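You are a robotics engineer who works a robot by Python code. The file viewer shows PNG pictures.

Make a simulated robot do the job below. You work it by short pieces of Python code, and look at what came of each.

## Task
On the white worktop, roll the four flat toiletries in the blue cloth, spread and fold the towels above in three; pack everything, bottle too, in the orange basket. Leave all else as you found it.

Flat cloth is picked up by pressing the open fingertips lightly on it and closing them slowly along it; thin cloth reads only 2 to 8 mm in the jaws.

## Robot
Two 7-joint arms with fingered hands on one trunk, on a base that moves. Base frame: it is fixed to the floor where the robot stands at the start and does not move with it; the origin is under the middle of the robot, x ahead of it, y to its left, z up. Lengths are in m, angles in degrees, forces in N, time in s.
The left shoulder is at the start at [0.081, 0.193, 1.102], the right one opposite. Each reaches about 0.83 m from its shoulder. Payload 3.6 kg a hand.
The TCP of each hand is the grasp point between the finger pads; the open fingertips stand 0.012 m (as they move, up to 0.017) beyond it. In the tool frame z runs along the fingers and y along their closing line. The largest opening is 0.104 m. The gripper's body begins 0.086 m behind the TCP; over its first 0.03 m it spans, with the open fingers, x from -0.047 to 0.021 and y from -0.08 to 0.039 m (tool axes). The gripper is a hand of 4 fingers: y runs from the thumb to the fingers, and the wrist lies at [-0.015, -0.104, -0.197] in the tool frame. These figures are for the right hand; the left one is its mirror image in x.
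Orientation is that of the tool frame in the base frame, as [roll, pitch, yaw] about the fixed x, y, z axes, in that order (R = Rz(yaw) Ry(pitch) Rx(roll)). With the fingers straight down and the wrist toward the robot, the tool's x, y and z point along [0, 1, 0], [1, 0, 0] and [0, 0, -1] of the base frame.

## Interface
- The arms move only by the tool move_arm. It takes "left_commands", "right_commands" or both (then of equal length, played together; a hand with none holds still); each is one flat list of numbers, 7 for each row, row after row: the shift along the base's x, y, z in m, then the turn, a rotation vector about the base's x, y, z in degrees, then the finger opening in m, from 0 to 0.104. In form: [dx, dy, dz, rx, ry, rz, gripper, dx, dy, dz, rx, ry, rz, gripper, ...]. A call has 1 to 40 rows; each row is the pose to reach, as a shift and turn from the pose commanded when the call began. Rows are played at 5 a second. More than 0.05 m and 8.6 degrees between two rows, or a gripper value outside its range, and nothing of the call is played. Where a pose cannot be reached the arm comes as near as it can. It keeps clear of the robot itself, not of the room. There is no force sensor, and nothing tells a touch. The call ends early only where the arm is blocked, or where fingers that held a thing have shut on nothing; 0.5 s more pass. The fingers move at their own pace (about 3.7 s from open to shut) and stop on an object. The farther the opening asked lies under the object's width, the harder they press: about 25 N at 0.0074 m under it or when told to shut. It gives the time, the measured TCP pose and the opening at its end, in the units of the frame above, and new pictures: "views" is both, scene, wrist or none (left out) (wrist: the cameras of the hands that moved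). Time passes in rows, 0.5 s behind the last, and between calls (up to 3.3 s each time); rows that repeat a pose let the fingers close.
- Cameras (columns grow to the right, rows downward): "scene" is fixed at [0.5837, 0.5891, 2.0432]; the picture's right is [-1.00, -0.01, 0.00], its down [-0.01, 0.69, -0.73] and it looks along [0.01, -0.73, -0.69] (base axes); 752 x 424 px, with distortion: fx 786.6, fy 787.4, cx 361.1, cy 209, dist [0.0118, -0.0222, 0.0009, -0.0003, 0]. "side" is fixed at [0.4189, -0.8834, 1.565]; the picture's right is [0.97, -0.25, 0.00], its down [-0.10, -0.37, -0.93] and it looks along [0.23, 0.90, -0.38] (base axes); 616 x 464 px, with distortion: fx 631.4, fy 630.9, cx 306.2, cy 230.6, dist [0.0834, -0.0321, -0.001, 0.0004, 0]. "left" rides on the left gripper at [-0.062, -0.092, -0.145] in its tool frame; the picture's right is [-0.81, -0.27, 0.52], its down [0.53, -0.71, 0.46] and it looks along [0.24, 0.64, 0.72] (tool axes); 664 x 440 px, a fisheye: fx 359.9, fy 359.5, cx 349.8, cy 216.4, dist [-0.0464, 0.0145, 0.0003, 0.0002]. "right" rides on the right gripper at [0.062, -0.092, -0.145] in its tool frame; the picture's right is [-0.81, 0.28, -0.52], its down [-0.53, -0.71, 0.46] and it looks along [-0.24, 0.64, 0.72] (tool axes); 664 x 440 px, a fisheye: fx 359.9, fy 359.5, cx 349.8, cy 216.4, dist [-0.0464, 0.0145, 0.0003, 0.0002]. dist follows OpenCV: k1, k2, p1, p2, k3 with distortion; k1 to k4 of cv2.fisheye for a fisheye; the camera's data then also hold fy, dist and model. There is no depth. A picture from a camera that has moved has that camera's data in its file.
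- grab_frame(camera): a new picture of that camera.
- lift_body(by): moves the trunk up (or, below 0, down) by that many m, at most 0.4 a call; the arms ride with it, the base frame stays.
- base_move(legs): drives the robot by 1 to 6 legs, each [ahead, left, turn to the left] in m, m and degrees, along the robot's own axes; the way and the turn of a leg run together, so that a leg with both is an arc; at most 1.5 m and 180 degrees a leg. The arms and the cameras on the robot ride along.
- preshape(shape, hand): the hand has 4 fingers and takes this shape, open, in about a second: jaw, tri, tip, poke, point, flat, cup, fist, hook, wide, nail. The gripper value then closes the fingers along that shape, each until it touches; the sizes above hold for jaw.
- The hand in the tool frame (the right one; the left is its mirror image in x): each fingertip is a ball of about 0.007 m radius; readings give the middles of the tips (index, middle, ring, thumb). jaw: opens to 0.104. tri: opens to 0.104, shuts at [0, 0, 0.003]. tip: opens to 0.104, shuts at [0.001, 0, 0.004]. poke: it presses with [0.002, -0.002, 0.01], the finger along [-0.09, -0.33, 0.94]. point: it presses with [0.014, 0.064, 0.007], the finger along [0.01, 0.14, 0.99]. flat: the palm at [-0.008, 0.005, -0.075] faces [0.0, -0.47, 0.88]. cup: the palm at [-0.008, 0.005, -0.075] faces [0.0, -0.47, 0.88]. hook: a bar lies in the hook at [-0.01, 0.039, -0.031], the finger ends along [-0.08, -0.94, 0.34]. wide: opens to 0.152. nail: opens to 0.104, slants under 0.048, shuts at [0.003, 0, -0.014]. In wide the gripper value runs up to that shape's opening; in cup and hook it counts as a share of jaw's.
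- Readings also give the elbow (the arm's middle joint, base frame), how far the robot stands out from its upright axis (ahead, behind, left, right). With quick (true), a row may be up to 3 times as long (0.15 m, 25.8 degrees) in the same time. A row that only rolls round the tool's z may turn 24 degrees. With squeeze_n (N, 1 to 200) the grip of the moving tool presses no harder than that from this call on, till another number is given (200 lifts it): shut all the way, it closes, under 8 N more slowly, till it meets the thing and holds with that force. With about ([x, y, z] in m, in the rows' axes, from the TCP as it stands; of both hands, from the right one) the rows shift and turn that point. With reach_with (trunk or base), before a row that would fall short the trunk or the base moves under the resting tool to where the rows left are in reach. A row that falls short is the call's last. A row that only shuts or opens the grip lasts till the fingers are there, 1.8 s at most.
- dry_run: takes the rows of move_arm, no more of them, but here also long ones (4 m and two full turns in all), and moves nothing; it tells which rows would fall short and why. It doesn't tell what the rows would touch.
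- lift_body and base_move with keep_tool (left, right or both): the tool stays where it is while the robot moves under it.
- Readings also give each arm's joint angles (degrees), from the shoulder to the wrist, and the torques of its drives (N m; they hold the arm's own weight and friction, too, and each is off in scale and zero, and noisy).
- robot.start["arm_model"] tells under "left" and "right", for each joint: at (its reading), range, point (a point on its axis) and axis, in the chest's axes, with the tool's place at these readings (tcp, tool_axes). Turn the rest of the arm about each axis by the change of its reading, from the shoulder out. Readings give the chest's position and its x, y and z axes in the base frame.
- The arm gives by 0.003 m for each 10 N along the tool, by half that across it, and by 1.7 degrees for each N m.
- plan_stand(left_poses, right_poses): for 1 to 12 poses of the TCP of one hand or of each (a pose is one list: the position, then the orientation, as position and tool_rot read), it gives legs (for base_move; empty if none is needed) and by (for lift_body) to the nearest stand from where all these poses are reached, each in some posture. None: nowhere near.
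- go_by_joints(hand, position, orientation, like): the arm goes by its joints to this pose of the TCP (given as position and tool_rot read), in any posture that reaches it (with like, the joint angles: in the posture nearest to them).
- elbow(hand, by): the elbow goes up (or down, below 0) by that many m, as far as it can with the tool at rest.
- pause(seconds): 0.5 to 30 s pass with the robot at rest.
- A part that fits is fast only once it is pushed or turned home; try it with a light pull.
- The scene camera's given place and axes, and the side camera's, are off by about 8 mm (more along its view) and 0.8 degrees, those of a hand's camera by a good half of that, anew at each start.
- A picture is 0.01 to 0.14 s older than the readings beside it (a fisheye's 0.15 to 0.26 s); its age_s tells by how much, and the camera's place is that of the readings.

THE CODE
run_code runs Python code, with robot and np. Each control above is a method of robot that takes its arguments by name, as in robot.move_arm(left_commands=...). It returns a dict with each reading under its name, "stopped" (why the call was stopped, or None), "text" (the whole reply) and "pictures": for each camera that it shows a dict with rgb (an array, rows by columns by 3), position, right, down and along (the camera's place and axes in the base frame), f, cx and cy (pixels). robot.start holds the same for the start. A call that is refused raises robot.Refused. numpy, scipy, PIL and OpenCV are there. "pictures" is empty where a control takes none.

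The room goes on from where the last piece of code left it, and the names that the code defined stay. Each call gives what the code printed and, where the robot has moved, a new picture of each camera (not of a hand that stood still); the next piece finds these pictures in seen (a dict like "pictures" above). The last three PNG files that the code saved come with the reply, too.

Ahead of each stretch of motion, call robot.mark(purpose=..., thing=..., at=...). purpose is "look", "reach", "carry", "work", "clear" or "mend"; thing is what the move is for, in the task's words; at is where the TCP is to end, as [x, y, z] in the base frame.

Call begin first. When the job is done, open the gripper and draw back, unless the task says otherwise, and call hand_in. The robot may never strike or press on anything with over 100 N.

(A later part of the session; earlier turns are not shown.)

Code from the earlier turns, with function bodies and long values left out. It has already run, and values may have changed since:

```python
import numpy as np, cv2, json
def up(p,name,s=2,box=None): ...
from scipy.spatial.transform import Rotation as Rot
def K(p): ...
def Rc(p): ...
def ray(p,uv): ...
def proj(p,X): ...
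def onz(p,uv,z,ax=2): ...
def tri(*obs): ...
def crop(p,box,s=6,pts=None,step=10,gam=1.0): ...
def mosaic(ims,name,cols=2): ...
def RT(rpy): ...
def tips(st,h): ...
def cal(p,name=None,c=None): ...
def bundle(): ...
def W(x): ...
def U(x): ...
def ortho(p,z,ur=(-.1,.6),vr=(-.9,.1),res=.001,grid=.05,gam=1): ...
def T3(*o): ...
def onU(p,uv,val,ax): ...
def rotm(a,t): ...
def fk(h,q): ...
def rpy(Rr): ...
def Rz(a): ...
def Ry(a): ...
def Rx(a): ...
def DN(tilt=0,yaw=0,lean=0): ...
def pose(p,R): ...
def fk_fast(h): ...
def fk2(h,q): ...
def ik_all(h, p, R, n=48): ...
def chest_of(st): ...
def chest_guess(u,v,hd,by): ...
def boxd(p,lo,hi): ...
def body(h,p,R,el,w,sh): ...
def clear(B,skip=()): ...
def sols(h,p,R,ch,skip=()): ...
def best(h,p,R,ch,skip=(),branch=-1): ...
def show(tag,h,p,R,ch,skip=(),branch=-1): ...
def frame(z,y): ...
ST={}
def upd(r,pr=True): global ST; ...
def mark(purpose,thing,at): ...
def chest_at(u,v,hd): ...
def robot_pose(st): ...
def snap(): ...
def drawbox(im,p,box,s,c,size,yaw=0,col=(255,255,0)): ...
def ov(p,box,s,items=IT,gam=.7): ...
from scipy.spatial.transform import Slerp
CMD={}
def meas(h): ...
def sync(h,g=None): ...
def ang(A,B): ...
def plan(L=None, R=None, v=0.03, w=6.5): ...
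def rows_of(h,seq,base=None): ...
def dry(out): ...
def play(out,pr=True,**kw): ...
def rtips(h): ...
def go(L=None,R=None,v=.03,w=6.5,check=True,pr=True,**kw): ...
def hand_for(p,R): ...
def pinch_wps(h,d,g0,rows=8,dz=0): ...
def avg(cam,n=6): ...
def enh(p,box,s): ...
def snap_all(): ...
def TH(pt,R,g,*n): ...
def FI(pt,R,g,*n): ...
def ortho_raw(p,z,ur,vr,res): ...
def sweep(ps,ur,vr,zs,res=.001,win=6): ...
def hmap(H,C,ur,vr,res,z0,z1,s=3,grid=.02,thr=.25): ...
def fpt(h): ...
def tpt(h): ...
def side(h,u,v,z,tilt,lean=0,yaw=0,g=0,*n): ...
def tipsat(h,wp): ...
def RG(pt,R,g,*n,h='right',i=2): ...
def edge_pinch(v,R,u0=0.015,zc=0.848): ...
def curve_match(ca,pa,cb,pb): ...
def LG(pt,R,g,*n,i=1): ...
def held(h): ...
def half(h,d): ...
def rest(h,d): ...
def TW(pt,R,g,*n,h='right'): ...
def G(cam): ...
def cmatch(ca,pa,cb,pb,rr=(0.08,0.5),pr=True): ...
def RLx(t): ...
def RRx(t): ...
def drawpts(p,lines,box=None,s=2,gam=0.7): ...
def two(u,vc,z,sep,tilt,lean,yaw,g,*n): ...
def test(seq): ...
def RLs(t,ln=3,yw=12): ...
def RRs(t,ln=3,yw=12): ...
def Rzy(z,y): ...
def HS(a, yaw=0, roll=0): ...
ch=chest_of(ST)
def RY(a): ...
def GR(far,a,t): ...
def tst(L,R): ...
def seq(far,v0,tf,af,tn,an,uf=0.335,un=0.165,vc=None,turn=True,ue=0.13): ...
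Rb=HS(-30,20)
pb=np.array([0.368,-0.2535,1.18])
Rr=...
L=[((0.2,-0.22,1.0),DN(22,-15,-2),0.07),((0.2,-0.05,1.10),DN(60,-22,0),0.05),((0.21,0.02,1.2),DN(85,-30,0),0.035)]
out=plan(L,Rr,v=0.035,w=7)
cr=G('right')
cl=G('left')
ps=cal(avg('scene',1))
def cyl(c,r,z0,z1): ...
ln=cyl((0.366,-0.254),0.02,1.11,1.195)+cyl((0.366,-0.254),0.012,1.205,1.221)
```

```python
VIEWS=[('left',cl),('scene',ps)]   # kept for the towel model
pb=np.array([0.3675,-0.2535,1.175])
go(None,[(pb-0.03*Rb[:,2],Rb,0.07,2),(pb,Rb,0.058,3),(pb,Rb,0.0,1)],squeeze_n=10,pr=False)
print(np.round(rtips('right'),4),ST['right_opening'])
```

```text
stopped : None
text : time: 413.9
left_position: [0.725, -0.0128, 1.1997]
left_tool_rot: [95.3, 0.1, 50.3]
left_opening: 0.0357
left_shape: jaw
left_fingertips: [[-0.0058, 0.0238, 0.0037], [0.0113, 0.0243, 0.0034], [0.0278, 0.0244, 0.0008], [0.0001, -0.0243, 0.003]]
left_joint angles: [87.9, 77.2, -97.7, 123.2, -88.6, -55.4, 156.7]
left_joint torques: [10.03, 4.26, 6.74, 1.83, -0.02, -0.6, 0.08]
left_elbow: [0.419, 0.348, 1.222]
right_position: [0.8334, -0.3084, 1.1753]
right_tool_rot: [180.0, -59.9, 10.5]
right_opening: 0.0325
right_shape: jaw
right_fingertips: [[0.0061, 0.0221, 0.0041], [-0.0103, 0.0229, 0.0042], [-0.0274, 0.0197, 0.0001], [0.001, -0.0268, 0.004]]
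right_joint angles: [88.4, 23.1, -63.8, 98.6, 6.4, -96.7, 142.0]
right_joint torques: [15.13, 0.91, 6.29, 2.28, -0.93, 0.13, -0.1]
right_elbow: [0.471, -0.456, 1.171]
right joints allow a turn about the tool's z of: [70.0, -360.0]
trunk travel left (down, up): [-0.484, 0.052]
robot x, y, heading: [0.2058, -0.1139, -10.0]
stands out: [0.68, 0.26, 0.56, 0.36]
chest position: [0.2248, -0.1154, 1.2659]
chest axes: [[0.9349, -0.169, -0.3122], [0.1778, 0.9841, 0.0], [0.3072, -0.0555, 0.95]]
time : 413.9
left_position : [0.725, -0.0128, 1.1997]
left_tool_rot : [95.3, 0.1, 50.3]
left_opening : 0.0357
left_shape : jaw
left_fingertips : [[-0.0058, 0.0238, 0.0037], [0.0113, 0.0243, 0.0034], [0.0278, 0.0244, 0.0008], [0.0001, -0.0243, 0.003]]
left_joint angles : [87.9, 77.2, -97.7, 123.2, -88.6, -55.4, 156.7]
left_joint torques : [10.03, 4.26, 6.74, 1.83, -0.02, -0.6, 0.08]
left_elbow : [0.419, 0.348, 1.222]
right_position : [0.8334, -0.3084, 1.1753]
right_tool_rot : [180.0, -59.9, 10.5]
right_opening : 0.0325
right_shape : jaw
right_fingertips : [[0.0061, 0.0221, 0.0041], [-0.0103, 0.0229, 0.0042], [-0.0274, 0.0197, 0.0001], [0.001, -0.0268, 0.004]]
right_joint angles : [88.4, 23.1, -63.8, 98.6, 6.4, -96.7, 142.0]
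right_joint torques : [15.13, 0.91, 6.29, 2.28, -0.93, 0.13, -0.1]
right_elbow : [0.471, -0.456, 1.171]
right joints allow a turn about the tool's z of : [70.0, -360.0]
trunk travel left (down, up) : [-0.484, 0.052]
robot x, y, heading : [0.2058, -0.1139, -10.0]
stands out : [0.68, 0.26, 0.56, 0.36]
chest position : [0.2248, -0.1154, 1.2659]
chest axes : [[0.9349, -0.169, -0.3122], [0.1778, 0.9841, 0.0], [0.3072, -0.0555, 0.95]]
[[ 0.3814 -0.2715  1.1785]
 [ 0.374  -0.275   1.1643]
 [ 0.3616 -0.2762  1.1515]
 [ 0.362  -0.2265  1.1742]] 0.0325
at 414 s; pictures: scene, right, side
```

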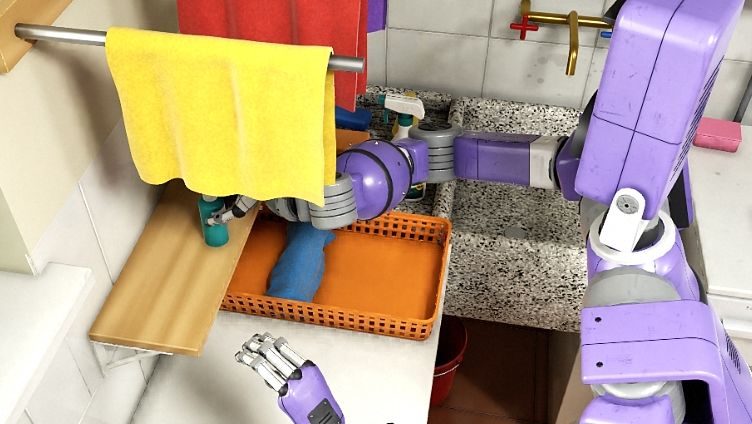

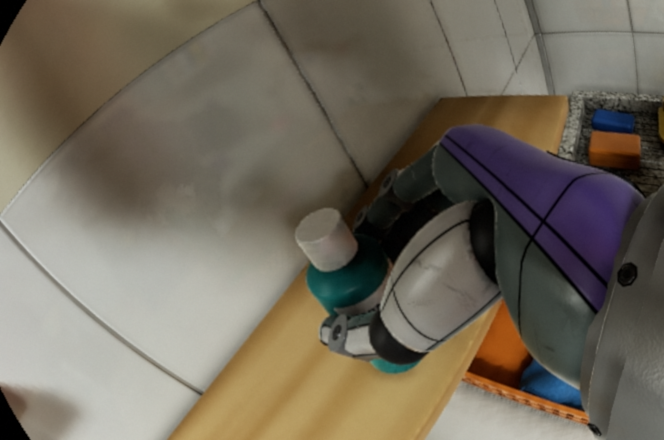

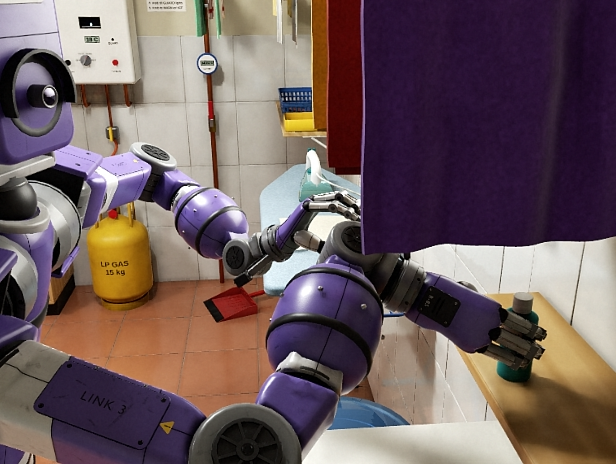

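```python
S=robot.start
import types
used=set()
for n,f in list(globals().items()):
    if isinstance(f,types.FunctionType) and f.__code__.co_filename.startswith('code'):
        def walk(c):
            for x in c.co_names:
                if x in globals() and not callable(globals()[x]) and not isinstance(globals()[x],types.ModuleType): used.add((x,n))
            for k in c.co_consts:
                if isinstance(k,types.CodeType): walk(k)
        walk(f.__code__)
d_={}
for x,n in used: d_.setdefault(x,[]).append(n)
print({k:v[:4] for k,v in d_.items()})
Rb2=HS(-30,28)
Rr=[((0.366,-0.254,1.188),Rb,0,2),((0.315,-0.275,1.192),HS(-30,24),0),((0.272,-0.32,1.15),Rb2,0),((0.268,-0.40,1.03),Rb2,0),((0.30,-0.435,0.99),HS(-30,22),0),((0.372,-0.44,0.98),HS(-30,18),0),((0.39,-0.44,0.95),HS(-30,18),0,2),((0.391,-0.44,0.922),HS(-30,18),0,3)]
print(tst(None,Rr))
out=plan(None,Rr)
for i in range(0,len(out['right']),2):
    b=best('right',out['right'][i][0],out['right'][i][1],ch,skip=('bottle',)); print(np.round(out['right'][i][0],3),round(b['c'],3),b['k'],end=' | ')
```

```text
{'O': ['U', 'W'], 'robot': ['avg', 'snap_all', 'G', 'play'], 'CORR': ['bundle', 'cal'], 'ST': ['sync', 'upd', 'held', 'meas'], 'Z0': ['fk2', 'sols', 'ik_all'], 'RW': ['rpy', 'W', 'upd', 'meas'], 'LM': ['bundle'], 'T': ['ik_all', 'W', 'Rc', 'fk'], 'seen': ['f', 'snap'], 'PLANE': ['bundle'], 'CMD': ['play', 'fpt', 'rows_of', 'pinch_wps'], 'YAW': ['robot_pose'], 'rel_R': ['hand_for'], 'KN': ['bundle'], 'AM': ['fk'], 'S': ['upd'], 'LIM': ['sols', 'ik_all'], 'OBS': ['clear'], 'KZ': ['bundle'], 'RD': ['DN'], 'x': ['bundle'], 'rel_p': ['hand_for']}
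every row is in reach right fingertips at the last pose, as now bent (base frame): [[0.835, -0.517, 0.925], [0.826, -0.52, 0.91], [0.815, -0.518, 0.899], [0.824, -0.47, 0.921]]
[ 0.367 -0.254  1.181] 0.07 shelf | [ 0.345 -0.262  1.191] 0.063 red | [ 0.296 -0.289  1.185] 0.051 red | [ 0.272 -0.32   1.15 ] 0.074 basket | [ 0.269 -0.351  1.106] 0.093 shelf | [ 0.268 -0.383  1.053] 0.089 basket | [ 0.279 -0.421  1.006] 0.067 basket | [ 0.324 -0.438  0.986] 0.048 basket | [ 0.372 -0.44   0.98 ] 0.051 basket | [ 0.39 -0.44  0.95] 0.04 basket | [ 0.391 -0.44   0.927] 0.017 basket |
at 414 s; pictures: scene, side
```

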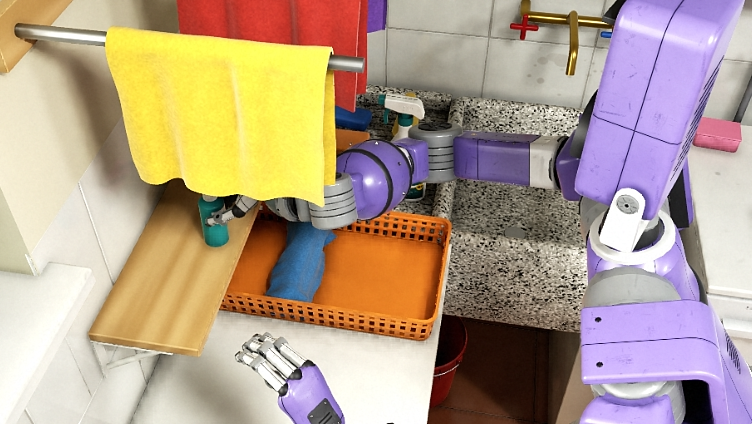

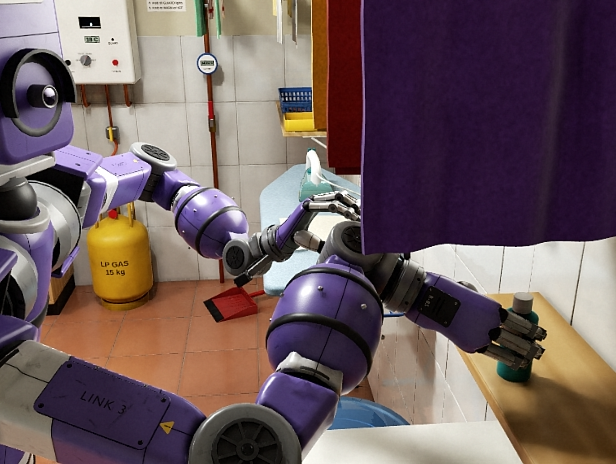

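```python
mark('carry','bottle',(0.391,-0.44,0.909))
go(None,Rr,squeeze_n=10)
cr=G('right'); cl=G('left'); ps=cal(avg('scene',2))
print(np.round(rtips('right'),4))
ln=cyl((0.390,-0.438),0.02,0.857,0.942)+cyl((0.390,-0.438),0.012,0.952,0.968)
mosaic([drawpts(cr,ln,(200,150,500,440),2.2,0.6),drawpts(ps,ln,(210,170,350,310),4.5,0.6)],'d35_a.png',2)
```

```text
right joints allow a turn about the tool's z of : [150.0, -60.0]
left [0.2105 0.0198 1.1997] z [ 0.86 -0.5  -0.09] y [ 0.08 -0.04  1.  ] open 0.0357 q [88, 77, -98, 123, -89, -55, 157] el [-0.15  0.32  1.22]
right [ 0.3916 -0.4396  0.9212] z [ 0.82  0.27 -0.5 ] y [ 0.31 -0.95 -0.  ] open 0.0319 q [59, 36, -57, 77, -14, -54, 155] el [-0.06 -0.52  1.07]
scene 1.2750432808109193
[[ 0.4047 -0.4586  0.9244]
 [ 0.3972 -0.4618  0.9101]
 [ 0.3835 -0.4617  0.8968]
 [ 0.3864 -0.4136  0.9202]]
at 419 s; pictures: scene, right, side, d35_a.png
```

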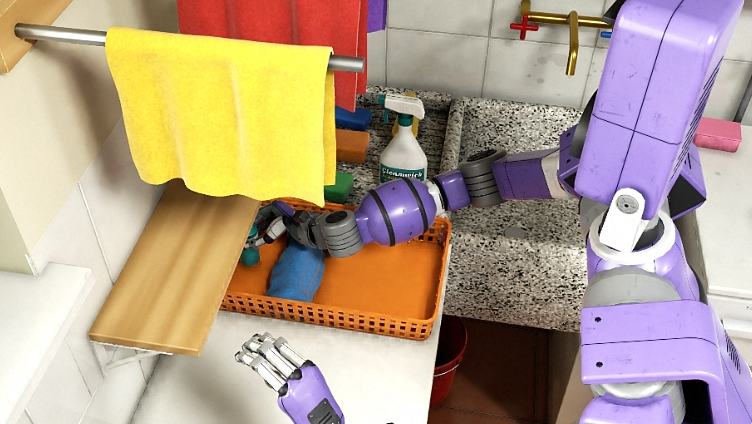

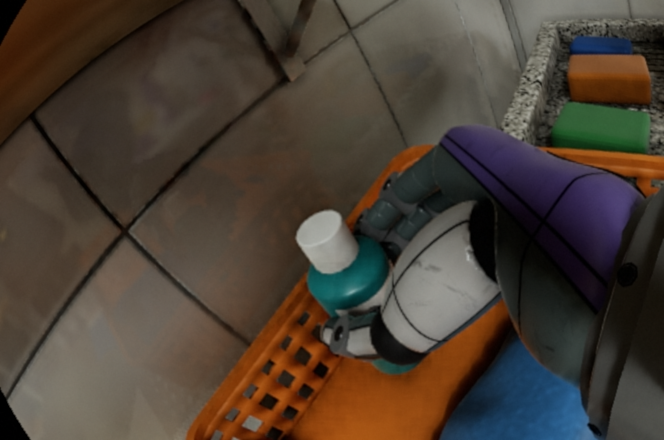

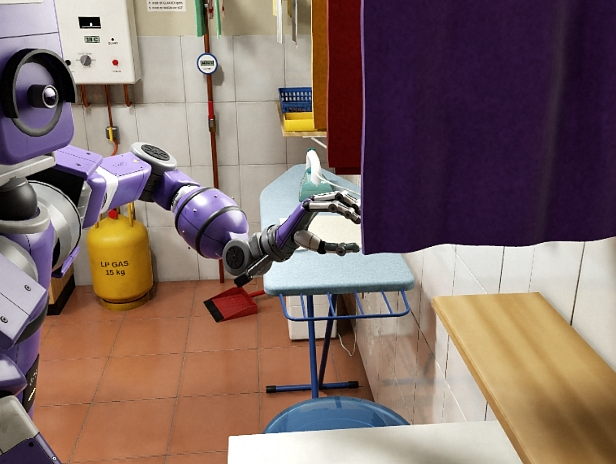

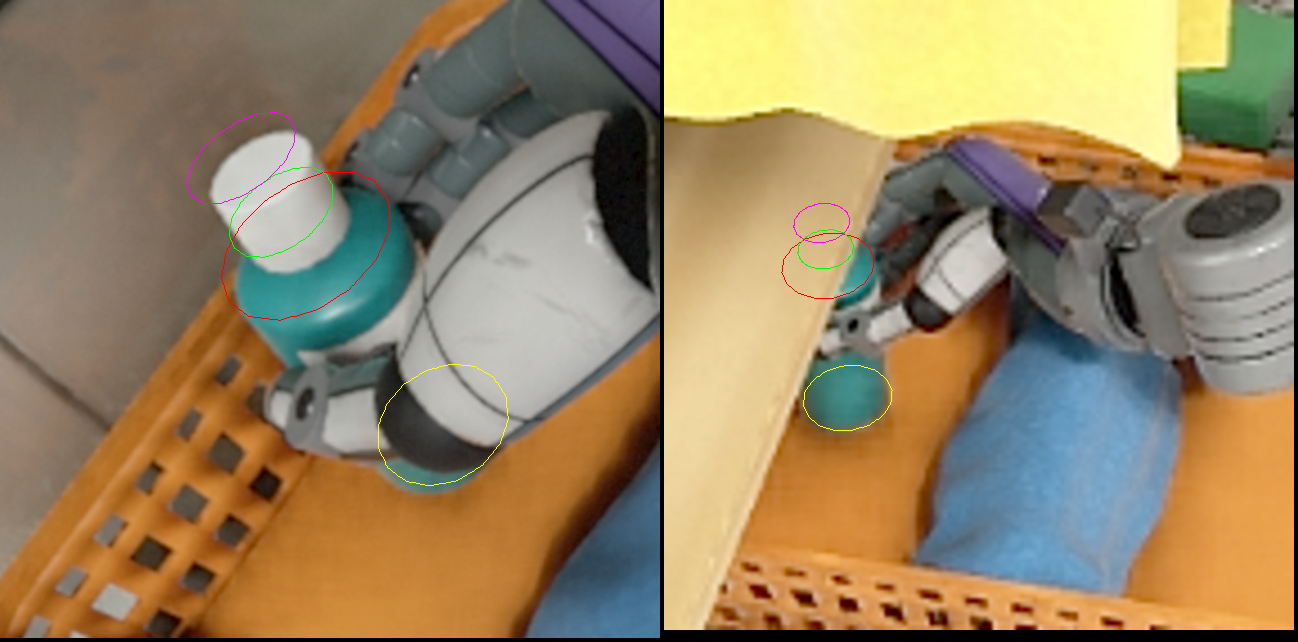

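```python
Rb3=HS(-30,18)
go(None,[((0.391,-0.44,0.9082),Rb3,0,4)],squeeze_n=10)
print(meas('right')[0])
mark('clear','bottle',(0.30,-0.46,0.975))
p_=np.array([0.391,-0.44,0.9085])
go(None,[(p_,Rb3,0.05,1),(p_-0.004*Rb3[:,2],Rb3,0.07,3),(p_-0.05*Rb3[:,2]+[0,0,0.003],Rb3,0.075,3),((0.30,-0.455,0.975),Rb3,0.07,2)])
cr=G('right'); cl=G('left'); ps=cal(avg('scene',3)); pd=cal(avg('side',3))
```

```text
right joints allow a turn about the tool's z of : [150.0, -50.0]
left [0.2102 0.0198 1.2   ] z [ 0.86 -0.5  -0.09] y [ 0.08 -0.04  1.  ] open 0.0357 q [88, 77, -98, 123, -89, -55, 157] el [-0.15  0.32  1.22]
right [ 0.3917 -0.4392  0.9095] z [ 0.82  0.27 -0.5 ] y [ 0.31 -0.95 -0.  ] open 0.0319 q [56, 34, -52, 75, -17, -52, 153] el [-0.07 -0.51  1.05]
[ 0.3917 -0.4392  0.9095]
right joints allow a turn about the tool's z of : [130.0, -190.0]
left [0.2105 0.0198 1.1994] z [ 0.86 -0.5  -0.09] y [ 0.08 -0.04  1.  ] open 0.0357 q [88, 77, -98, 123, -89, -55, 157] el [-0.15  0.32  1.22]
right [ 0.2998 -0.4549  0.9751] z [ 0.82  0.27 -0.5 ] y [ 0.31 -0.95 -0.  ] open 0.0713 q [47, 51, -48, 108, -10, -68, 151] el [-0.13 -0.59  1.08]
scene 1.2750892797403988
side 1.2481993581131512
at 424 s; pictures: scene, right, side
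```

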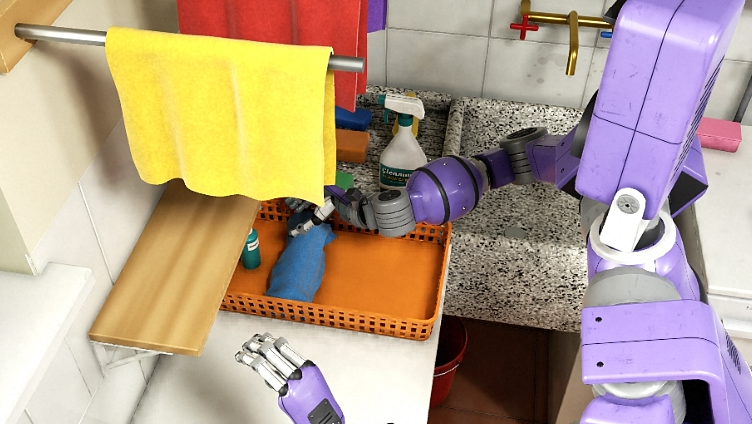

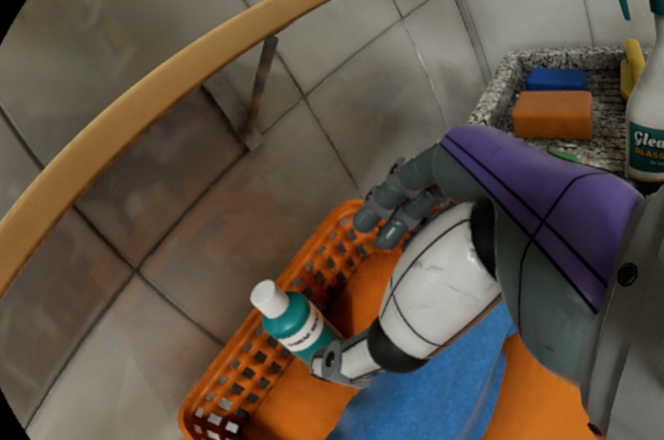

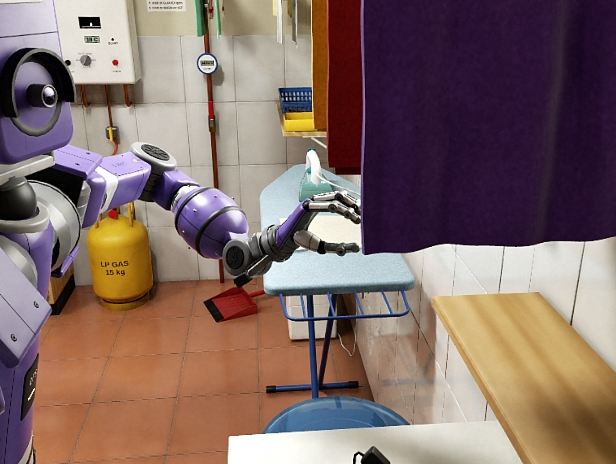

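```python
cl=cal(avg('left',4))
mosaic([crop(cl,(315,0,435,195),6,gam=.8),crop(ps,(120,140,350,220),4.2,gam=1.6)],'d36_a.png',2)
```

```text
left 6.621825940124133
at 424 s; pictures: d36_a.png
```

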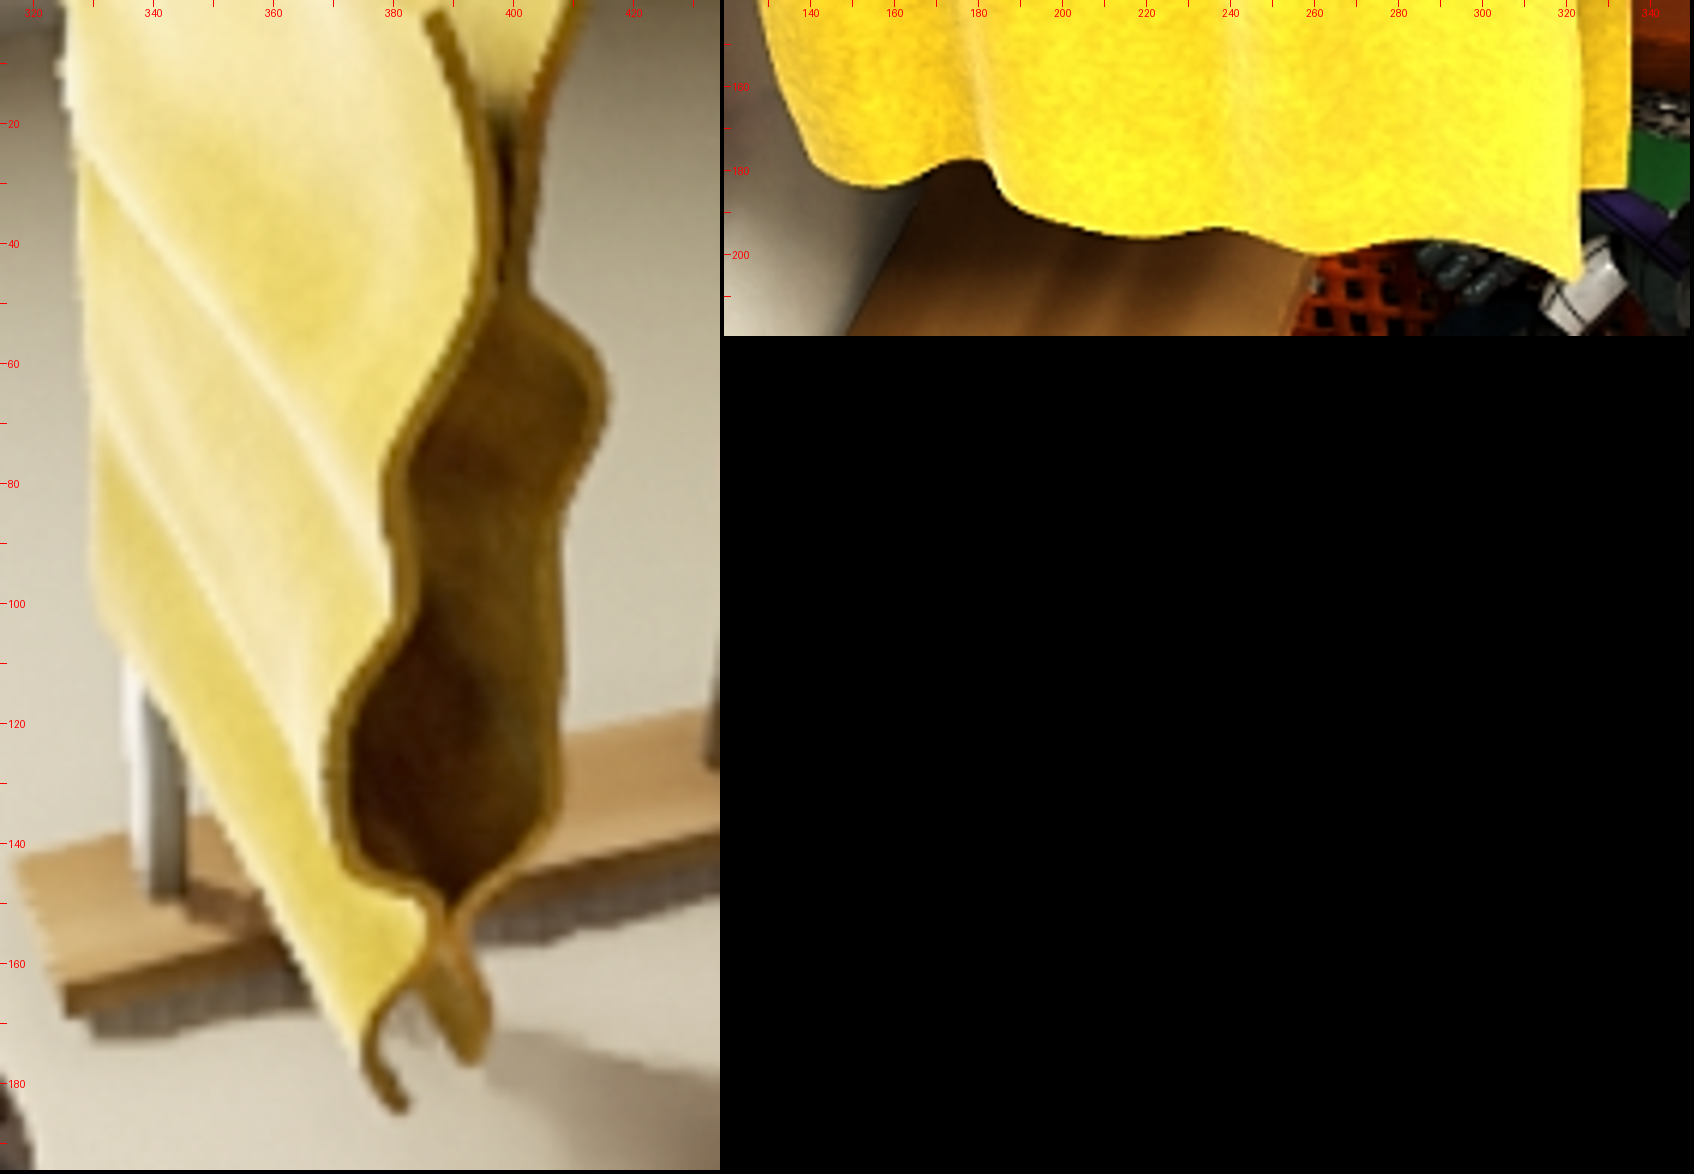

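```python
YLl=[(387,2),(393,15),(396,30),(395,47),(389,60),(381,75),(381,90),(382,102),(375,111),(371,122),(371,135),(374,144),(382,147),(388,153),(385,160),(378,168),(377,176),(382,184)]
YLs=[(322,206),(316,203),(305,199),(290,196.5),(275,198),(263,200),(252,197),(238,193.7),(220,196),(200,193),(188,188),(183,180),(178,177.3),(170,179),(158,183.6),(147,182.5),(141,178)]
HL=cmatch(cl,YLl,ps,YLs,rr=(0.25,0.5))
YRl=[(411,0),(404,15),(401,33),(401,47),(412,57),(414,67),(408,80),(406,90),(407,112),(406,135),(399,144),(391,153),(393,162),(395,170),(393,176)]
for z in (1.385,1.394):
    print(z,[tuple(np.round(onU(cl,q,z,2)[:2],3)) for q in YRl])
print(T3((cl,(387,2)),(ps,(322,206))),T3((cl,(382,184)),(ps,(141,178))))
```

```text
(387, 2) [ 0.1452 -0.0802  1.3846] err 0.13 range 0.3 0.304
(393, 15) [ 0.1575 -0.0856  1.3836] err 0.05 range 0.306 0.309
(396, 30) [ 0.1722 -0.0889  1.3833] err 0.3 range 0.313 0.316
(395, 47) [ 0.1892 -0.0888  1.3833] err 0.17 range 0.32 0.322
(389, 60) [ 0.202  -0.0838  1.3834] err 0.15 range 0.324 0.327
(381, 75) [ 0.2175 -0.0771  1.3845] err 0.07 range 0.33 0.333
(381, 90) [ 0.2357 -0.0786  1.3863] err 0.16 range 0.341 0.345
(382, 102) [ 0.2499 -0.08    1.3858] err 0.17 range 0.35 0.352
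(375, 111) [ 0.2606 -0.0737  1.3875] err 0.27 range 0.355 0.358
(371, 122) [ 0.2748 -0.0704  1.3888] err 0.2 range 0.363 0.367
(371, 135) [ 0.2925 -0.0709  1.389 ] err 0.17 range 0.375 0.379
(374, 144) [ 0.3172 -0.0795  1.4002] err 0.02 range 0.386 0.406
(382, 147) [ 0.3075 -0.0815  1.383 ] err 0.16 range 0.382 0.402
(388, 153) [ 0.3248 -0.0921  1.3889] err 0.1 range 0.386 0.407
(385, 160) [ 0.3353 -0.0892  1.3892] err 0.06 range 0.41 0.412
(378, 168) [ 0.3454 -0.0809  1.389 ] err 0.25 range 0.414 0.417
(377, 176) [ 0.3566 -0.0794  1.3872] err 0.18 range 0.42 0.424
(382, 184) [ 0.3701 -0.0854  1.3845] err 0.05 range 0.426 0.437
1.385 [(np.float64(0.145), np.float64(-0.102)), (np.float64(0.159), np.float64(-0.096)), (np.float64(0.176), np.float64(-0.095)), (np.float64(0.191), np.float64(-0.096)), (np.float64(0.203), np.float64(-0.108)), (np.float64(0.214), np.float64(-0.111)), (np.float64(0.228), np.float64(-0.106)), (np.float64(0.24), np.float64(-0.104)), (np.float64(0.268), np.float64(-0.108)), (np.float64(0.3), np.float64(-0.11)), (np.float64(0.311), np.float64(-0.103)), (np.float64(0.322), np.float64(-0.094)), (np.float64(0.337), np.float64(-0.097)), (np.float64(0.352), np.float64(-0.101)), (np.float64(0.361), np.float64(-0.099))]
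1.394 [(np.float64(0.148), np.float64(-0.107)), (np.float64(0.163), np.float64(-0.101)), (np.float64(0.181), np.float64(-0.099)), (np.float64(0.196), np.float64(-0.1)), (np.float64(0.208), np.float64(-0.113)), (np.float64(0.22), np.float64(-0.116)), (np.float64(0.235), np.float64(-0.111)), (np.float64(0.246), np.float64(-0.109)), (np.float64(0.276), np.float64(-0.113)), (np.float64(0.308), np.float64(-0.115)), (np.float64(0.32), np.float64(-0.108)), (np.float64(0.331), np.float64(-0.098)), (np.float64(0.347), np.float64(-0.102)), (np.float64(0.362), np.float64(-0.106)), (np.float64(0.372), np.float64(-0.104))]
(array([ 0.1441, -0.0798,  1.3833]), array([0.0007, 0.0007])) (array([ 0.3738, -0.0865,  1.3872]), array([0.0004, 0.0004]))
at 424 s; pictures: none, as the robot has not moved
```

```python
def TWh(h,pt,R,g,*n): return TW(pt,R,g,*n,h=h)
def mixR(Ra,Rb,f): return Slerp([0,1],Rot.from_matrix(np.array([Ra,Rb])))([f]).as_matrix()[0]
Rf=GR('left',70,150); Rn=GR('left',62,155)
tf=np.array([0.354,-0.092,1.405]); tn=np.array([0.162,-0.095,1.403])
L1=[((0.23,0.02,1.22),mixR(CMD['left'][1],Rf,0.15),0.03),((0.28,-0.02,1.27),mixR(CMD['left'][1],Rf,0.6),0.026),TWh('left',tf+[-0.008,0,-0.05],Rf,0.024)]
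R1_=[((0.22,-0.38,1.06),DN(65,15,0),0.05),((0.17,-0.22,1.22),DN(110,-20,0),0.03),TWh('right',tn+[-0.03,0.002,-0.05],Rn,0.024)]
L2=[TWh('left',tf+[-0.002,0,-0.022],Rf,0.024,2),TWh('left',tf,Rf,0.022,3),TWh('left',tf,Rf,0.0,4)]
R2_=[TWh('right',tn+[-0.016,0.002,-0.022],Rn,0.024,2),TWh('right',tn,Rn,0.022,3),TWh('right',tn,Rn,0.0,4)]
print(tst(L1,R1_)); print(tst(L1+L2,R1_+R2_))
for ue,ze,te in ((0.15,1.37,110),(0.17,1.37,110),(0.13,1.38,125),(0.15,1.34,100)):
    L3=[((0.295,-0.035,1.39),RY(12)@DN(135,-50,0),0),((ue,-0.02,ze),DN(te,-6,0),0)]
    R3_=[((0.15,-0.175,1.39),RY(15)@DN(138,-42,0),0),((ue,-0.222,ze),DN(te,6,0),0)]
    print(ue,ze,te,tst(L1+L2+L3,R1_+R2_+R3_))
```

```text
left hand would fall short: row 12, 13, 14, 15, 16, 17, 18, 19, 20, 21, 22, 23, 24, 25, 26, 27, 28 (row 12: joint 7 at its end (1 is at the shoulder); short by 0.004 m and 3.0 degrees; another posture of the arm reaches the last pose; with reach_with the robot looks for a place from which the rows are in reach) 
left hand would fall short: row 12, 13, 14, 15, 16, 17, 18, 19, 20, 21, 22, 23, 24, 25, 26, 27, 28, 29, 30, 31, 32, 33, 34, 35, 36, 37 (row 12: joint 7 at its end (1 is at the shoulder); short by 0.004 m and 3.0 degrees; another posture of the arm reaches the last pose; with reach_with the robot looks for a place from which the rows are in reach) 
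0.15 1.37 110 left hand would fall short: row 10, 11, 12, 13, 14, 15, 16, 17, 18, 19, 20, 21, 22, 23, 24, 25, 26, 27, 28, 29, 30, 31, 32, 33, 34, 35 (row 10: joint 7 at its end (1 is at the shoulder); short by 0.011 m and 8.0 degrees; another posture of the arm reaches the last pose; with reach_with the robot looks for a place from which the rows are in reach) 
0.17 1.37 110 left hand would fall short: row 10, 11, 12, 13, 14, 15, 16, 17, 18, 19, 20, 21, 22, 23, 24, 25, 26, 27, 28, 29, 30, 31, 32, 33, 34, 35 (row 10: joint 7 at its end (1 is at the shoulder); short by 0.011 m and 8.0 degrees; another posture of the arm reaches the last pose; with reach_with the robot looks for a place from which the rows are in reach) 
0.13 1.38 125 left hand would fall short: row 10, 11, 12, 13, 14, 15, 16, 17, 18, 19, 20, 21, 22, 23, 24, 25, 26, 27, 28, 29, 30, 31, 32, 33, 34, 35, 36 (row 10: joint 7 at its end (1 is at the shoulder); short by 0.004 m and 3.0 degrees; another posture of the arm reaches the last pose; with reach_with the robot looks for a place from which the rows are in reach) 
0.15 1.34 100 left hand would fall short: row 10, 11, 12, 13, 14, 15, 16, 17, 18, 19, 20, 21, 22, 23, 24, 25, 26, 27, 28, 29, 30, 31, 32, 33, 34, 35, 40 (row 10: joint 7 at its end (1 is at the shoulder); short by 0.011 m and 8.0 degrees; the last pose is in reach with the trunk moved by 0.05 m; with reach_with the robot looks for a place from which the rows are in reach)
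at 424 s; pictures: scene, side
```

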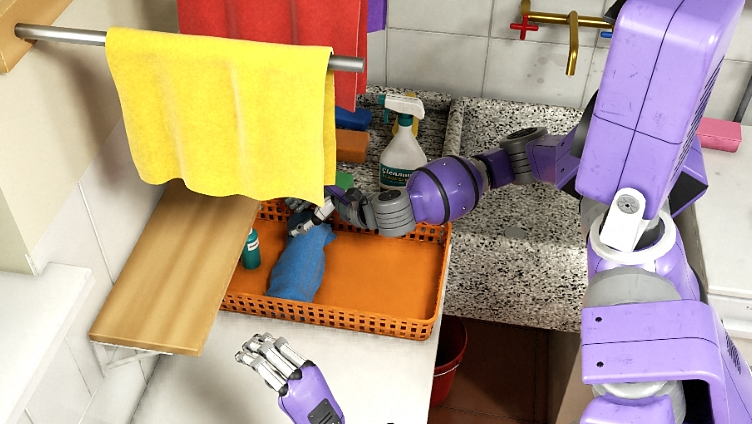

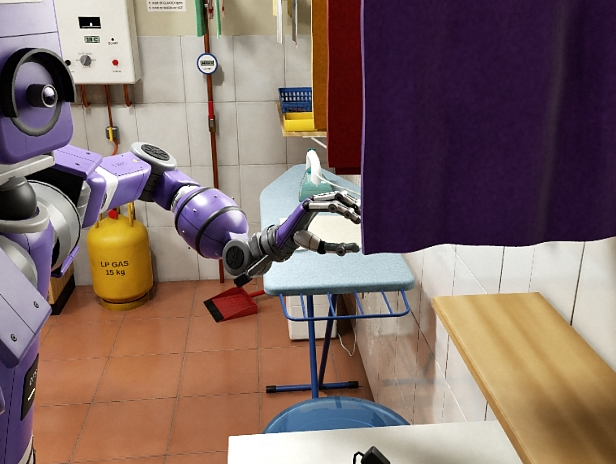

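```python
def lst(h,wp,step=3):
    Sx=sols(h,wp[0],wp[1],ch,skip=('yel','red','pur'))
    Sx=[x for x in Sx if x['m']>3]
    for br in (-1,1):
        Sb=[x for x in Sx if x['q'][5]*br>0]
        for x in Sb[::max(1,len(Sb)//5)]: print('  ',np.round(x['q']).astype(int).tolist(),'m',round(x['m']),'el',np.round(x['el'],2),'c',round(x['c'],2),x['k'])
for nm,wp in (('now',CMD['left']),('grasp',L2[-1]),('mid',((0.295,-0.035,1.39),RY(12)@DN(135,-50,0))),('end',((0.16,-0.02,1.37),DN(110,-6,0))),('lay',((0.39,-0.05,0.87),DN(20,0,0)))):
    print(nm); lst('left',wp)
```

```text
now
   [20, 13, 15, 123, 105, -29, -69] m 21 el [-0.2   0.1   0.96] c 0.18 table
   [17, 45, -4, 123, -142, -13, -169] m 3 el [-0.22  0.24  1.04] c 0.2 shelf
   [45, 74, -49, 123, -95, -44, 157] m 15 el [-0.18  0.32  1.17] c 0.2 shelf
   [-62, 106, 48, 123, -85, -64, 157] m 4 el [-0.13  0.32  1.26] c 0.2 shelf
   [-37, 129, 9, 123, -73, -91, 162] m 10 el [-0.06  0.26  1.35] c 0.2 shelf
   [30, -10, 31, 123, 89, -56, -64] m 13 el [-0.16 -0.01  0.96] c 0.14 table
   [20, 13, 15, 123, -75, 29, 111] m 21 el [-0.2   0.1   0.96] c 0.18 table
   [17, 45, -4, 123, 38, 13, 11] m 21 el [-0.22  0.24  1.04] c 0.2 shelf
   [45, 74, -49, 123, 85, 44, -23] m 21 el [-0.18  0.32  1.17] c 0.2 shelf
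   [-50, 111, 32, 123, 98, 71, -22] m 16 el [-0.12  0.31  1.28] c 0.2 shelf
   [-35, 142, 0, 123, 113, 104, -13] m 5 el [-0.03  0.22  1.38] c 0.2 shelf
   [22, 7, 18, 123, -80, 36, 114] m 21 el [-0.19  0.07  0.95] c 0.17 table
grasp
   [73, -5, -11, 59, -158, -50, -114] m 6 el [ 0.02 -0.01  1.1 ] c 0.04 shelf
   [77, 5, -31, 59, -131, -56, -125] m 28 el [0.03 0.03 1.12] c 0.04 shelf
   [84, 12, -52, 59, -109, -66, -132] m 35 el [0.04 0.07 1.15] c 0.04 shelf
   [94, 17, -75, 59, -89, -78, -134] m 37 el [0.05 0.09 1.19] c 0.04 shelf
   [105, 18, -98, 59, -70, -89, -132] m 26 el [0.06 0.09 1.24] c 0.04 shelf
   [115, 14, -121, 59, -50, -99, -126] m 16 el [0.06 0.08 1.28] c 0.04 shelf
   [123, 7, -142, 59, -29, -106, -117] m 5 el [0.06 0.05 1.32] c 0.04 shelf
   [72, -12, 2, 59, 3, 48, 76] m 11 el [ 0.02 -0.04  1.1 ] c 0.04 shelf
   [75, 1, -25, 59, 40, 54, 58] m 24 el [0.03 0.02 1.11] c 0.04 shelf
   [84, 12, -52, 59, 71, 66, 48] m 35 el [0.04 0.07 1.15] c 0.04 shelf
   [97, 18, -82, 59, 97, 81, 46] m 34 el [0.06 0.09 1.21] c 0.04 shelf
   [112, 16, -113, 59, 123, 96, 52] m 19 el [0.06 0.08 1.27] c 0.04 shelf
   [123, 7, -142, 59, 151, 106, 63] m 5 el [0.06 0.05 1.32] c 0.04 shelf
mid
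   [59, 15, -17, 89, -153, -38, -149] m 11 el [-0.02  0.1   1.05] c 0.1 shelf
   [61, 20, -23, 89, -142, -41, -156] m 16 el [-0.02  0.12  1.06] c 0.1 shelf
   [64, 24, -30, 89, -133, -45, -162] m 10 el [-0.02  0.14  1.07] c 0.1 shelf
   [67, 29, -36, 89, -124, -49, -167] m 5 el [-0.02  0.16  1.09] c 0.1 shelf
   [132, 29, -144, 89, -55, -111, -166] m 3 el [0.02 0.16 1.35] c 0.1 shelf
   [61, -19, 23, 89, 128, -47, -94] m 4 el [-0.02 -0.07  1.06] c 0.1 shelf
   [59, -15, 17, 89, 137, -43, -99] m 8 el [-0.02 -0.05  1.05] c 0.1 shelf
   [58, -10, 11, 89, 146, -40, -106] m 13 el [-0.02 -0.02  1.04] c 0.1 shelf
   [57, -5, 6, 89, 158, -37, -113] m 6 el [-0.03  0.    1.04] c 0.1 shelf
   [57, 0, 0, 89, -10, 36, 58] m 23 el [-0.03  0.03  1.04] c 0.1 shelf
   [61, 20, -23, 89, 38, 41, 24] m 43 el [-0.02  0.12  1.06] c 0.1 shelf
   [75, 36, -52, 89, 70, 59, 7] m 55 el [-0.01  0.19  1.13] c 0.1 shelf
   [100, 43, -90, 89, 92, 80, 4] m 35 el [0.   0.21 1.22] c 0.1 shelf
   [-61, 141, 60, 89, 108, 96, 6] m 5 el [0.01 0.2  1.29] c 0.1 shelf
   [61, -19, 23, 89, -52, 47, 86] m 4 el [-0.02 -0.07  1.06] c 0.1 shelf
end
   [31, -2, -2, 139, 27, -6, -25] m 5 el [-0.15  0.01  0.96] c 0.14 table
   [36, 25, -16, 139, -74, -26, 85] m 5 el [-0.13  0.15  0.99] c 0.2 table
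   [51, 49, -39, 139, -75, -54, 97] m 5 el [-0.1   0.25  1.09] c 0.27 table
   [94, 62, -88, 139, -71, -82, 106] m 5 el [-0.07  0.29  1.22] c 0.28 shelf
   [132, 55, -130, 139, -64, -102, 114] m 5 el [-0.05  0.27  1.32] c 0.28 shelf
   [31, -16, 4, 139, 70, -18, -72] m 5 el [-0.15 -0.06  0.97] c 0.14 table
   [31, -2, -2, 139, -153, 6, 155] m 5 el [-0.15  0.01  0.96] c 0.14 table
   [36, 25, -16, 139, 106, 26, -95] m 5 el [-0.13  0.15  0.99] c 0.2 table
   [51, 49, -39, 139, 105, 54, -83] m 5 el [-0.1   0.25  1.09] c 0.27 table
   [94, 62, -88, 139, 109, 82, -74] m 5 el [-0.07  0.29  1.22] c 0.28 shelf
   [132, 55, -130, 139, 116, 102, -66] m 5 el [-0.05  0.27  1.32] c 0.28 shelf
   [31, -16, 4, 139, -110, 18, 108] m 5 el [-0.15 -0.06  0.97] c 0.14 table
lay
   [48, -7, -1, 68, -10, -42, 6] m 16 el [-0.06 -0.01  1.01] c 0.07 table
   [52, 9, -27, 68, -5, -44, 31] m 32 el [-0.05  0.06  1.02] c 0.07 table
   [63, 21, -55, 68, 2, -44, 56] m 44 el [-0.02  0.11  1.06] c 0.07 table
   [79, 26, -87, 68, 8, -43, 81] m 49 el [0.01 0.14 1.12] c 0.07 table
   [97, 23, -119, 68, 13, -39, 107] m 28 el [0.04 0.12 1.19] c 0.07 table
   [50, -19, 18, 68, -14, -39, -14] m 4 el [-0.06 -0.07  1.02] c 0.07 table
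at 424 s; pictures: none, as the robot has not moved
```

```python
for nm,wp in (('grasp',R2_[-1]),('mid',((0.15,-0.175,1.39),RY(15)@DN(138,-42,0))),('end',((0.16,-0.222,1.37),DN(110,6,0))),('low',((0.16,-0.24,1.15),DN(60,4,0))),('lay',((0.39,-0.24,0.87),DN(20,0,0)))):
    print(nm); lst('right',wp)
R3_=[((0.15,-0.175,1.39),RY(15)@DN(138,-42,0),0),((0.16,-0.222,1.37),DN(110,6,0),0)]
R4_=[((0.16,-0.24,1.15),DN(60,4,0),0),((0.25,-0.24,0.95),DN(35,2,0),0),((0.39,-0.24,0.87),DN(20,0,0),0)]
print(tst(None,R1_+R2_+R3_+R4_))
def jpath(h,q0,q1,n=8):
    cp,cR=chest_of(ST)
    for f in np.linspace(0,1,n):
        p,R,pts,ax=fk2(h,np.array(q0)*(1-f)+np.array(q1)*f)
        print('  tcp',np.round(cp+cR@p,3),'z',np.round((cR@R)[:,2],2),'el',np.round(cp+cR@pts[3],2),'w',np.round(cp+cR@pts[5],2))
Sx=[x for x in sols('left',L1[-1][0],Rf,ch,skip=('yel',)) if x['q'][5]>0 and x['m']>15]
for x in Sx: print(np.round(x['q']),np.round(x['el'],2))
```

```text
grasp
   [130, 2, -119, 109, -45, -110, 10] m 5 el [ 0.05 -0.35  1.36] c 0.2 shelf
   [114, 8, -104, 109, -60, -95, -2] m 20 el [ 0.06 -0.38  1.28] c 0.2 shelf
   [96, 10, -87, 109, -71, -78, -10] m 33 el [ 0.06 -0.39  1.19] c 0.2 shelf
   [78, 6, -70, 109, -82, -59, -15] m 29 el [ 0.03 -0.37  1.11] c 0.15 basket
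   [63, -2, -56, 109, -93, -40, -16] m 21 el [-0.02 -0.33  1.05] c 0.09 basket
   [49, -13, -44, 109, -113, -22, -8] m 10 el [-0.07 -0.27  1.01] c 0.09 basket
   [90, 9, -81, 109, 105, 72, 168] m 4 el [ 0.05 -0.38  1.17] c 0.2 shelf
   [84, 8, -76, 109, 102, 66, 167] m 5 el [ 0.04 -0.38  1.14] c 0.18 basket
   [78, 6, -70, 109, 98, 59, 165] m 7 el [ 0.03 -0.37  1.11] c 0.15 basket
   [73, 4, -65, 109, 95, 53, 165] m 7 el [ 0.02 -0.36  1.09] c 0.13 basket
   [68, 1, -60, 109, 91, 47, 164] m 8 el [-0.   -0.34  1.07] c 0.11 basket
   [63, -2, -56, 109, 87, 40, 164] m 8 el [-0.02 -0.33  1.05] c 0.09 basket
   [58, -5, -51, 109, 82, 34, 165] m 7 el [-0.04 -0.31  1.03] c 0.08 basket
   [53, -9, -47, 109, 76, 28, 168] m 4 el [-0.05 -0.29  1.02] c 0.08 basket
mid
   [110, 18, -104, 116, -76, -108, 44] m 7 el [ 0.06 -0.43  1.26] c 0.21 shelf
   [97, 20, -91, 116, -84, -95, 42] m 20 el [ 0.05 -0.44  1.2 ] c 0.21 shelf
   [84, 19, -79, 116, -91, -82, 41] m 28 el [ 0.03 -0.43  1.14] c 0.18 basket
   [72, 15, -66, 116, -98, -69, 42] m 28 el [ 0.01 -0.42  1.09] c 0.13 basket
   [61, 9, -55, 116, -107, -56, 46] m 28 el [-0.02 -0.39  1.04] c 0.09 basket
   [51, 1, -46, 116, -118, -44, 52] m 24 el [-0.06 -0.35  1.01] c 0.07 basket
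   [43, -8, -38, 116, -136, -33, 65] m 15 el [-0.1  -0.3   0.99] c 0.08 basket
   [110, 18, -104, 116, 104, 108, -136] m 7 el [ 0.06 -0.43  1.26] c 0.21 shelf
   [90, 19, -85, 116, 93, 89, -139] m 26 el [ 0.04 -0.44  1.17] c 0.21 shelf
   [72, 15, -66, 116, 82, 69, -138] m 28 el [ 0.01 -0.42  1.09] c 0.13 basket
   [56, 5, -51, 116, 68, 50, -132] m 28 el [-0.04 -0.37  1.02] c 0.07 basket
   [43, -8, -38, 116, 44, 33, -115] m 15 el [-0.1  -0.3   0.99] c 0.08 basket
end
   [30, -16, -17, 135, 39, -3, -57] m 7 el [-0.16 -0.27  0.97] c 0.13 basket
   [106, 40, -100, 135, -66, -95, 95] m 9 el [ 0.01 -0.54  1.24] c 0.25 basket
   [80, 39, -73, 135, -73, -75, 87] m 9 el [-0.02 -0.53  1.14] c 0.18 basket
   [59, 29, -51, 135, -77, -54, 81] m 9 el [-0.05 -0.49  1.06] c 0.11 basket
   [44, 14, -35, 135, -80, -34, 75] m 9 el [-0.09 -0.42  0.99] c 0.08 basket
   [34, -3, -23, 135, -77, -12, 65] m 9 el [-0.14 -0.33  0.97] c 0.1 basket
   [30, -16, -17, 135, -141, 3, 123] m 7 el [-0.16 -0.27  0.97] c 0.13 basket
   [106, 40, -100, 135, 114, 95, -85] m 9 el [ 0.01 -0.54  1.24] c 0.25 basket
   [80, 39, -73, 135, 107, 75, -93] m 9 el [-0.02 -0.53  1.14] c 0.18 basket
   [59, 29, -51, 135, 103, 54, -99] m 9 el [-0.05 -0.49  1.06] c 0.11 basket
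   [44, 14, -35, 135, 100, 34, -105] m 9 el [-0.09 -0.42  0.99] c 0.08 basket
   [34, -3, -23, 135, 103, 12, -115] m 9 el [-0.14 -0.33  0.97] c 0.1 basket
low
lay
   [50, -13, -1, 64, -18, -40, 10] m 10 el [-0.06 -0.29  1.02] c 0.03 basket
   [101, 12, -130, 64, 19, -40, 115] m 17 el [ 0.06 -0.41  1.2 ] c 0.03 basket
   [86, 19, -100, 64, 11, -44, 91] m 42 el [ 0.03 -0.43  1.14] c 0.03 basket
   [70, 17, -69, 64, 2, -46, 68] m 40 el [ 0.   -0.43  1.08] c 0.03 basket
   [58, 8, -40, 64, -7, -45, 45] m 31 el [-0.03 -0.39  1.03] c 0.03 basket
   [51, -5, -14, 64, -15, -42, 22] m 18 el [-0.06 -0.33  1.01] c 0.03 basket
   [106, 7, -143, 64, -159, 37, -53] m 4 el [ 0.06 -0.38  1.22] c 0.03 basket
   [103, 10, -137, 64, -160, 38, -59] m 4 el [ 0.06 -0.39  1.21] c 0.03 basket
right hand would fall short: row 32, 33, 34 (row 32: joint 4 at its end (1 is at the shoulder); short by 0.045 m and 10.0 degrees; another posture of the arm reaches the last pose; with reach_with the robot looks for a place from which the rows are in reach) right fingertips at the last pose, as now bent (base frame): [[0.899, -0.3, 0.881], [0.897, -0.317, 0.881], [0.893, -0.334, 0.885], [0.819, -0.293, 0.852]]
[68. -7. -6. 59. 12. 53. 73.] [ 0.01 -0.02  1.08]
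[ 68.  -4. -12.  59.  21.  54.  69.] [ 0.01 -0.    1.08]
[ 69.  -0. -19.  59.  30.  56.  64.] [0.01 0.01 1.08]
[ 70.   3. -25.  59.  39.  58.  61.] [0.02 0.03 1.09]
[ 72.   6. -32.  59.  47.  60.  57.] [0.02 0.04 1.1 ]
[ 74.   9. -39.  59.  55.  63.  55.] [0.03 0.05 1.1 ]
[ 77.  12. -46.  59.  62.  67.  52.] [0.03 0.07 1.11]
[ 79.  14. -53.  59.  69.  70.  51.] [0.03 0.08 1.13]
[ 83.  16. -61.  59.  76.  74.  49.] [0.04 0.08 1.14]
[ 86.  17. -68.  59.  83.  78.  49.] [0.04 0.09 1.15]
[ 89.  19. -76.  59.  89.  82.  48.] [0.05 0.1  1.17]
[ 93.  19. -84.  59.  95.  85.  48.] [0.05 0.1  1.18]
[ 97.  19. -91.  59. 102.  89.  49.] [0.05 0.1  1.2 ]
[101.  19. -99.  59. 108.  93.  50.] [0.06 0.1  1.22]
[ 104.   18. -107.   59.  115.   97.   51.] [0.06 0.09 1.23]
[ 108.   17. -115.   59.  122.  100.   53.] [0.06 0.09 1.25]
at 424 s; pictures: scene, side
```

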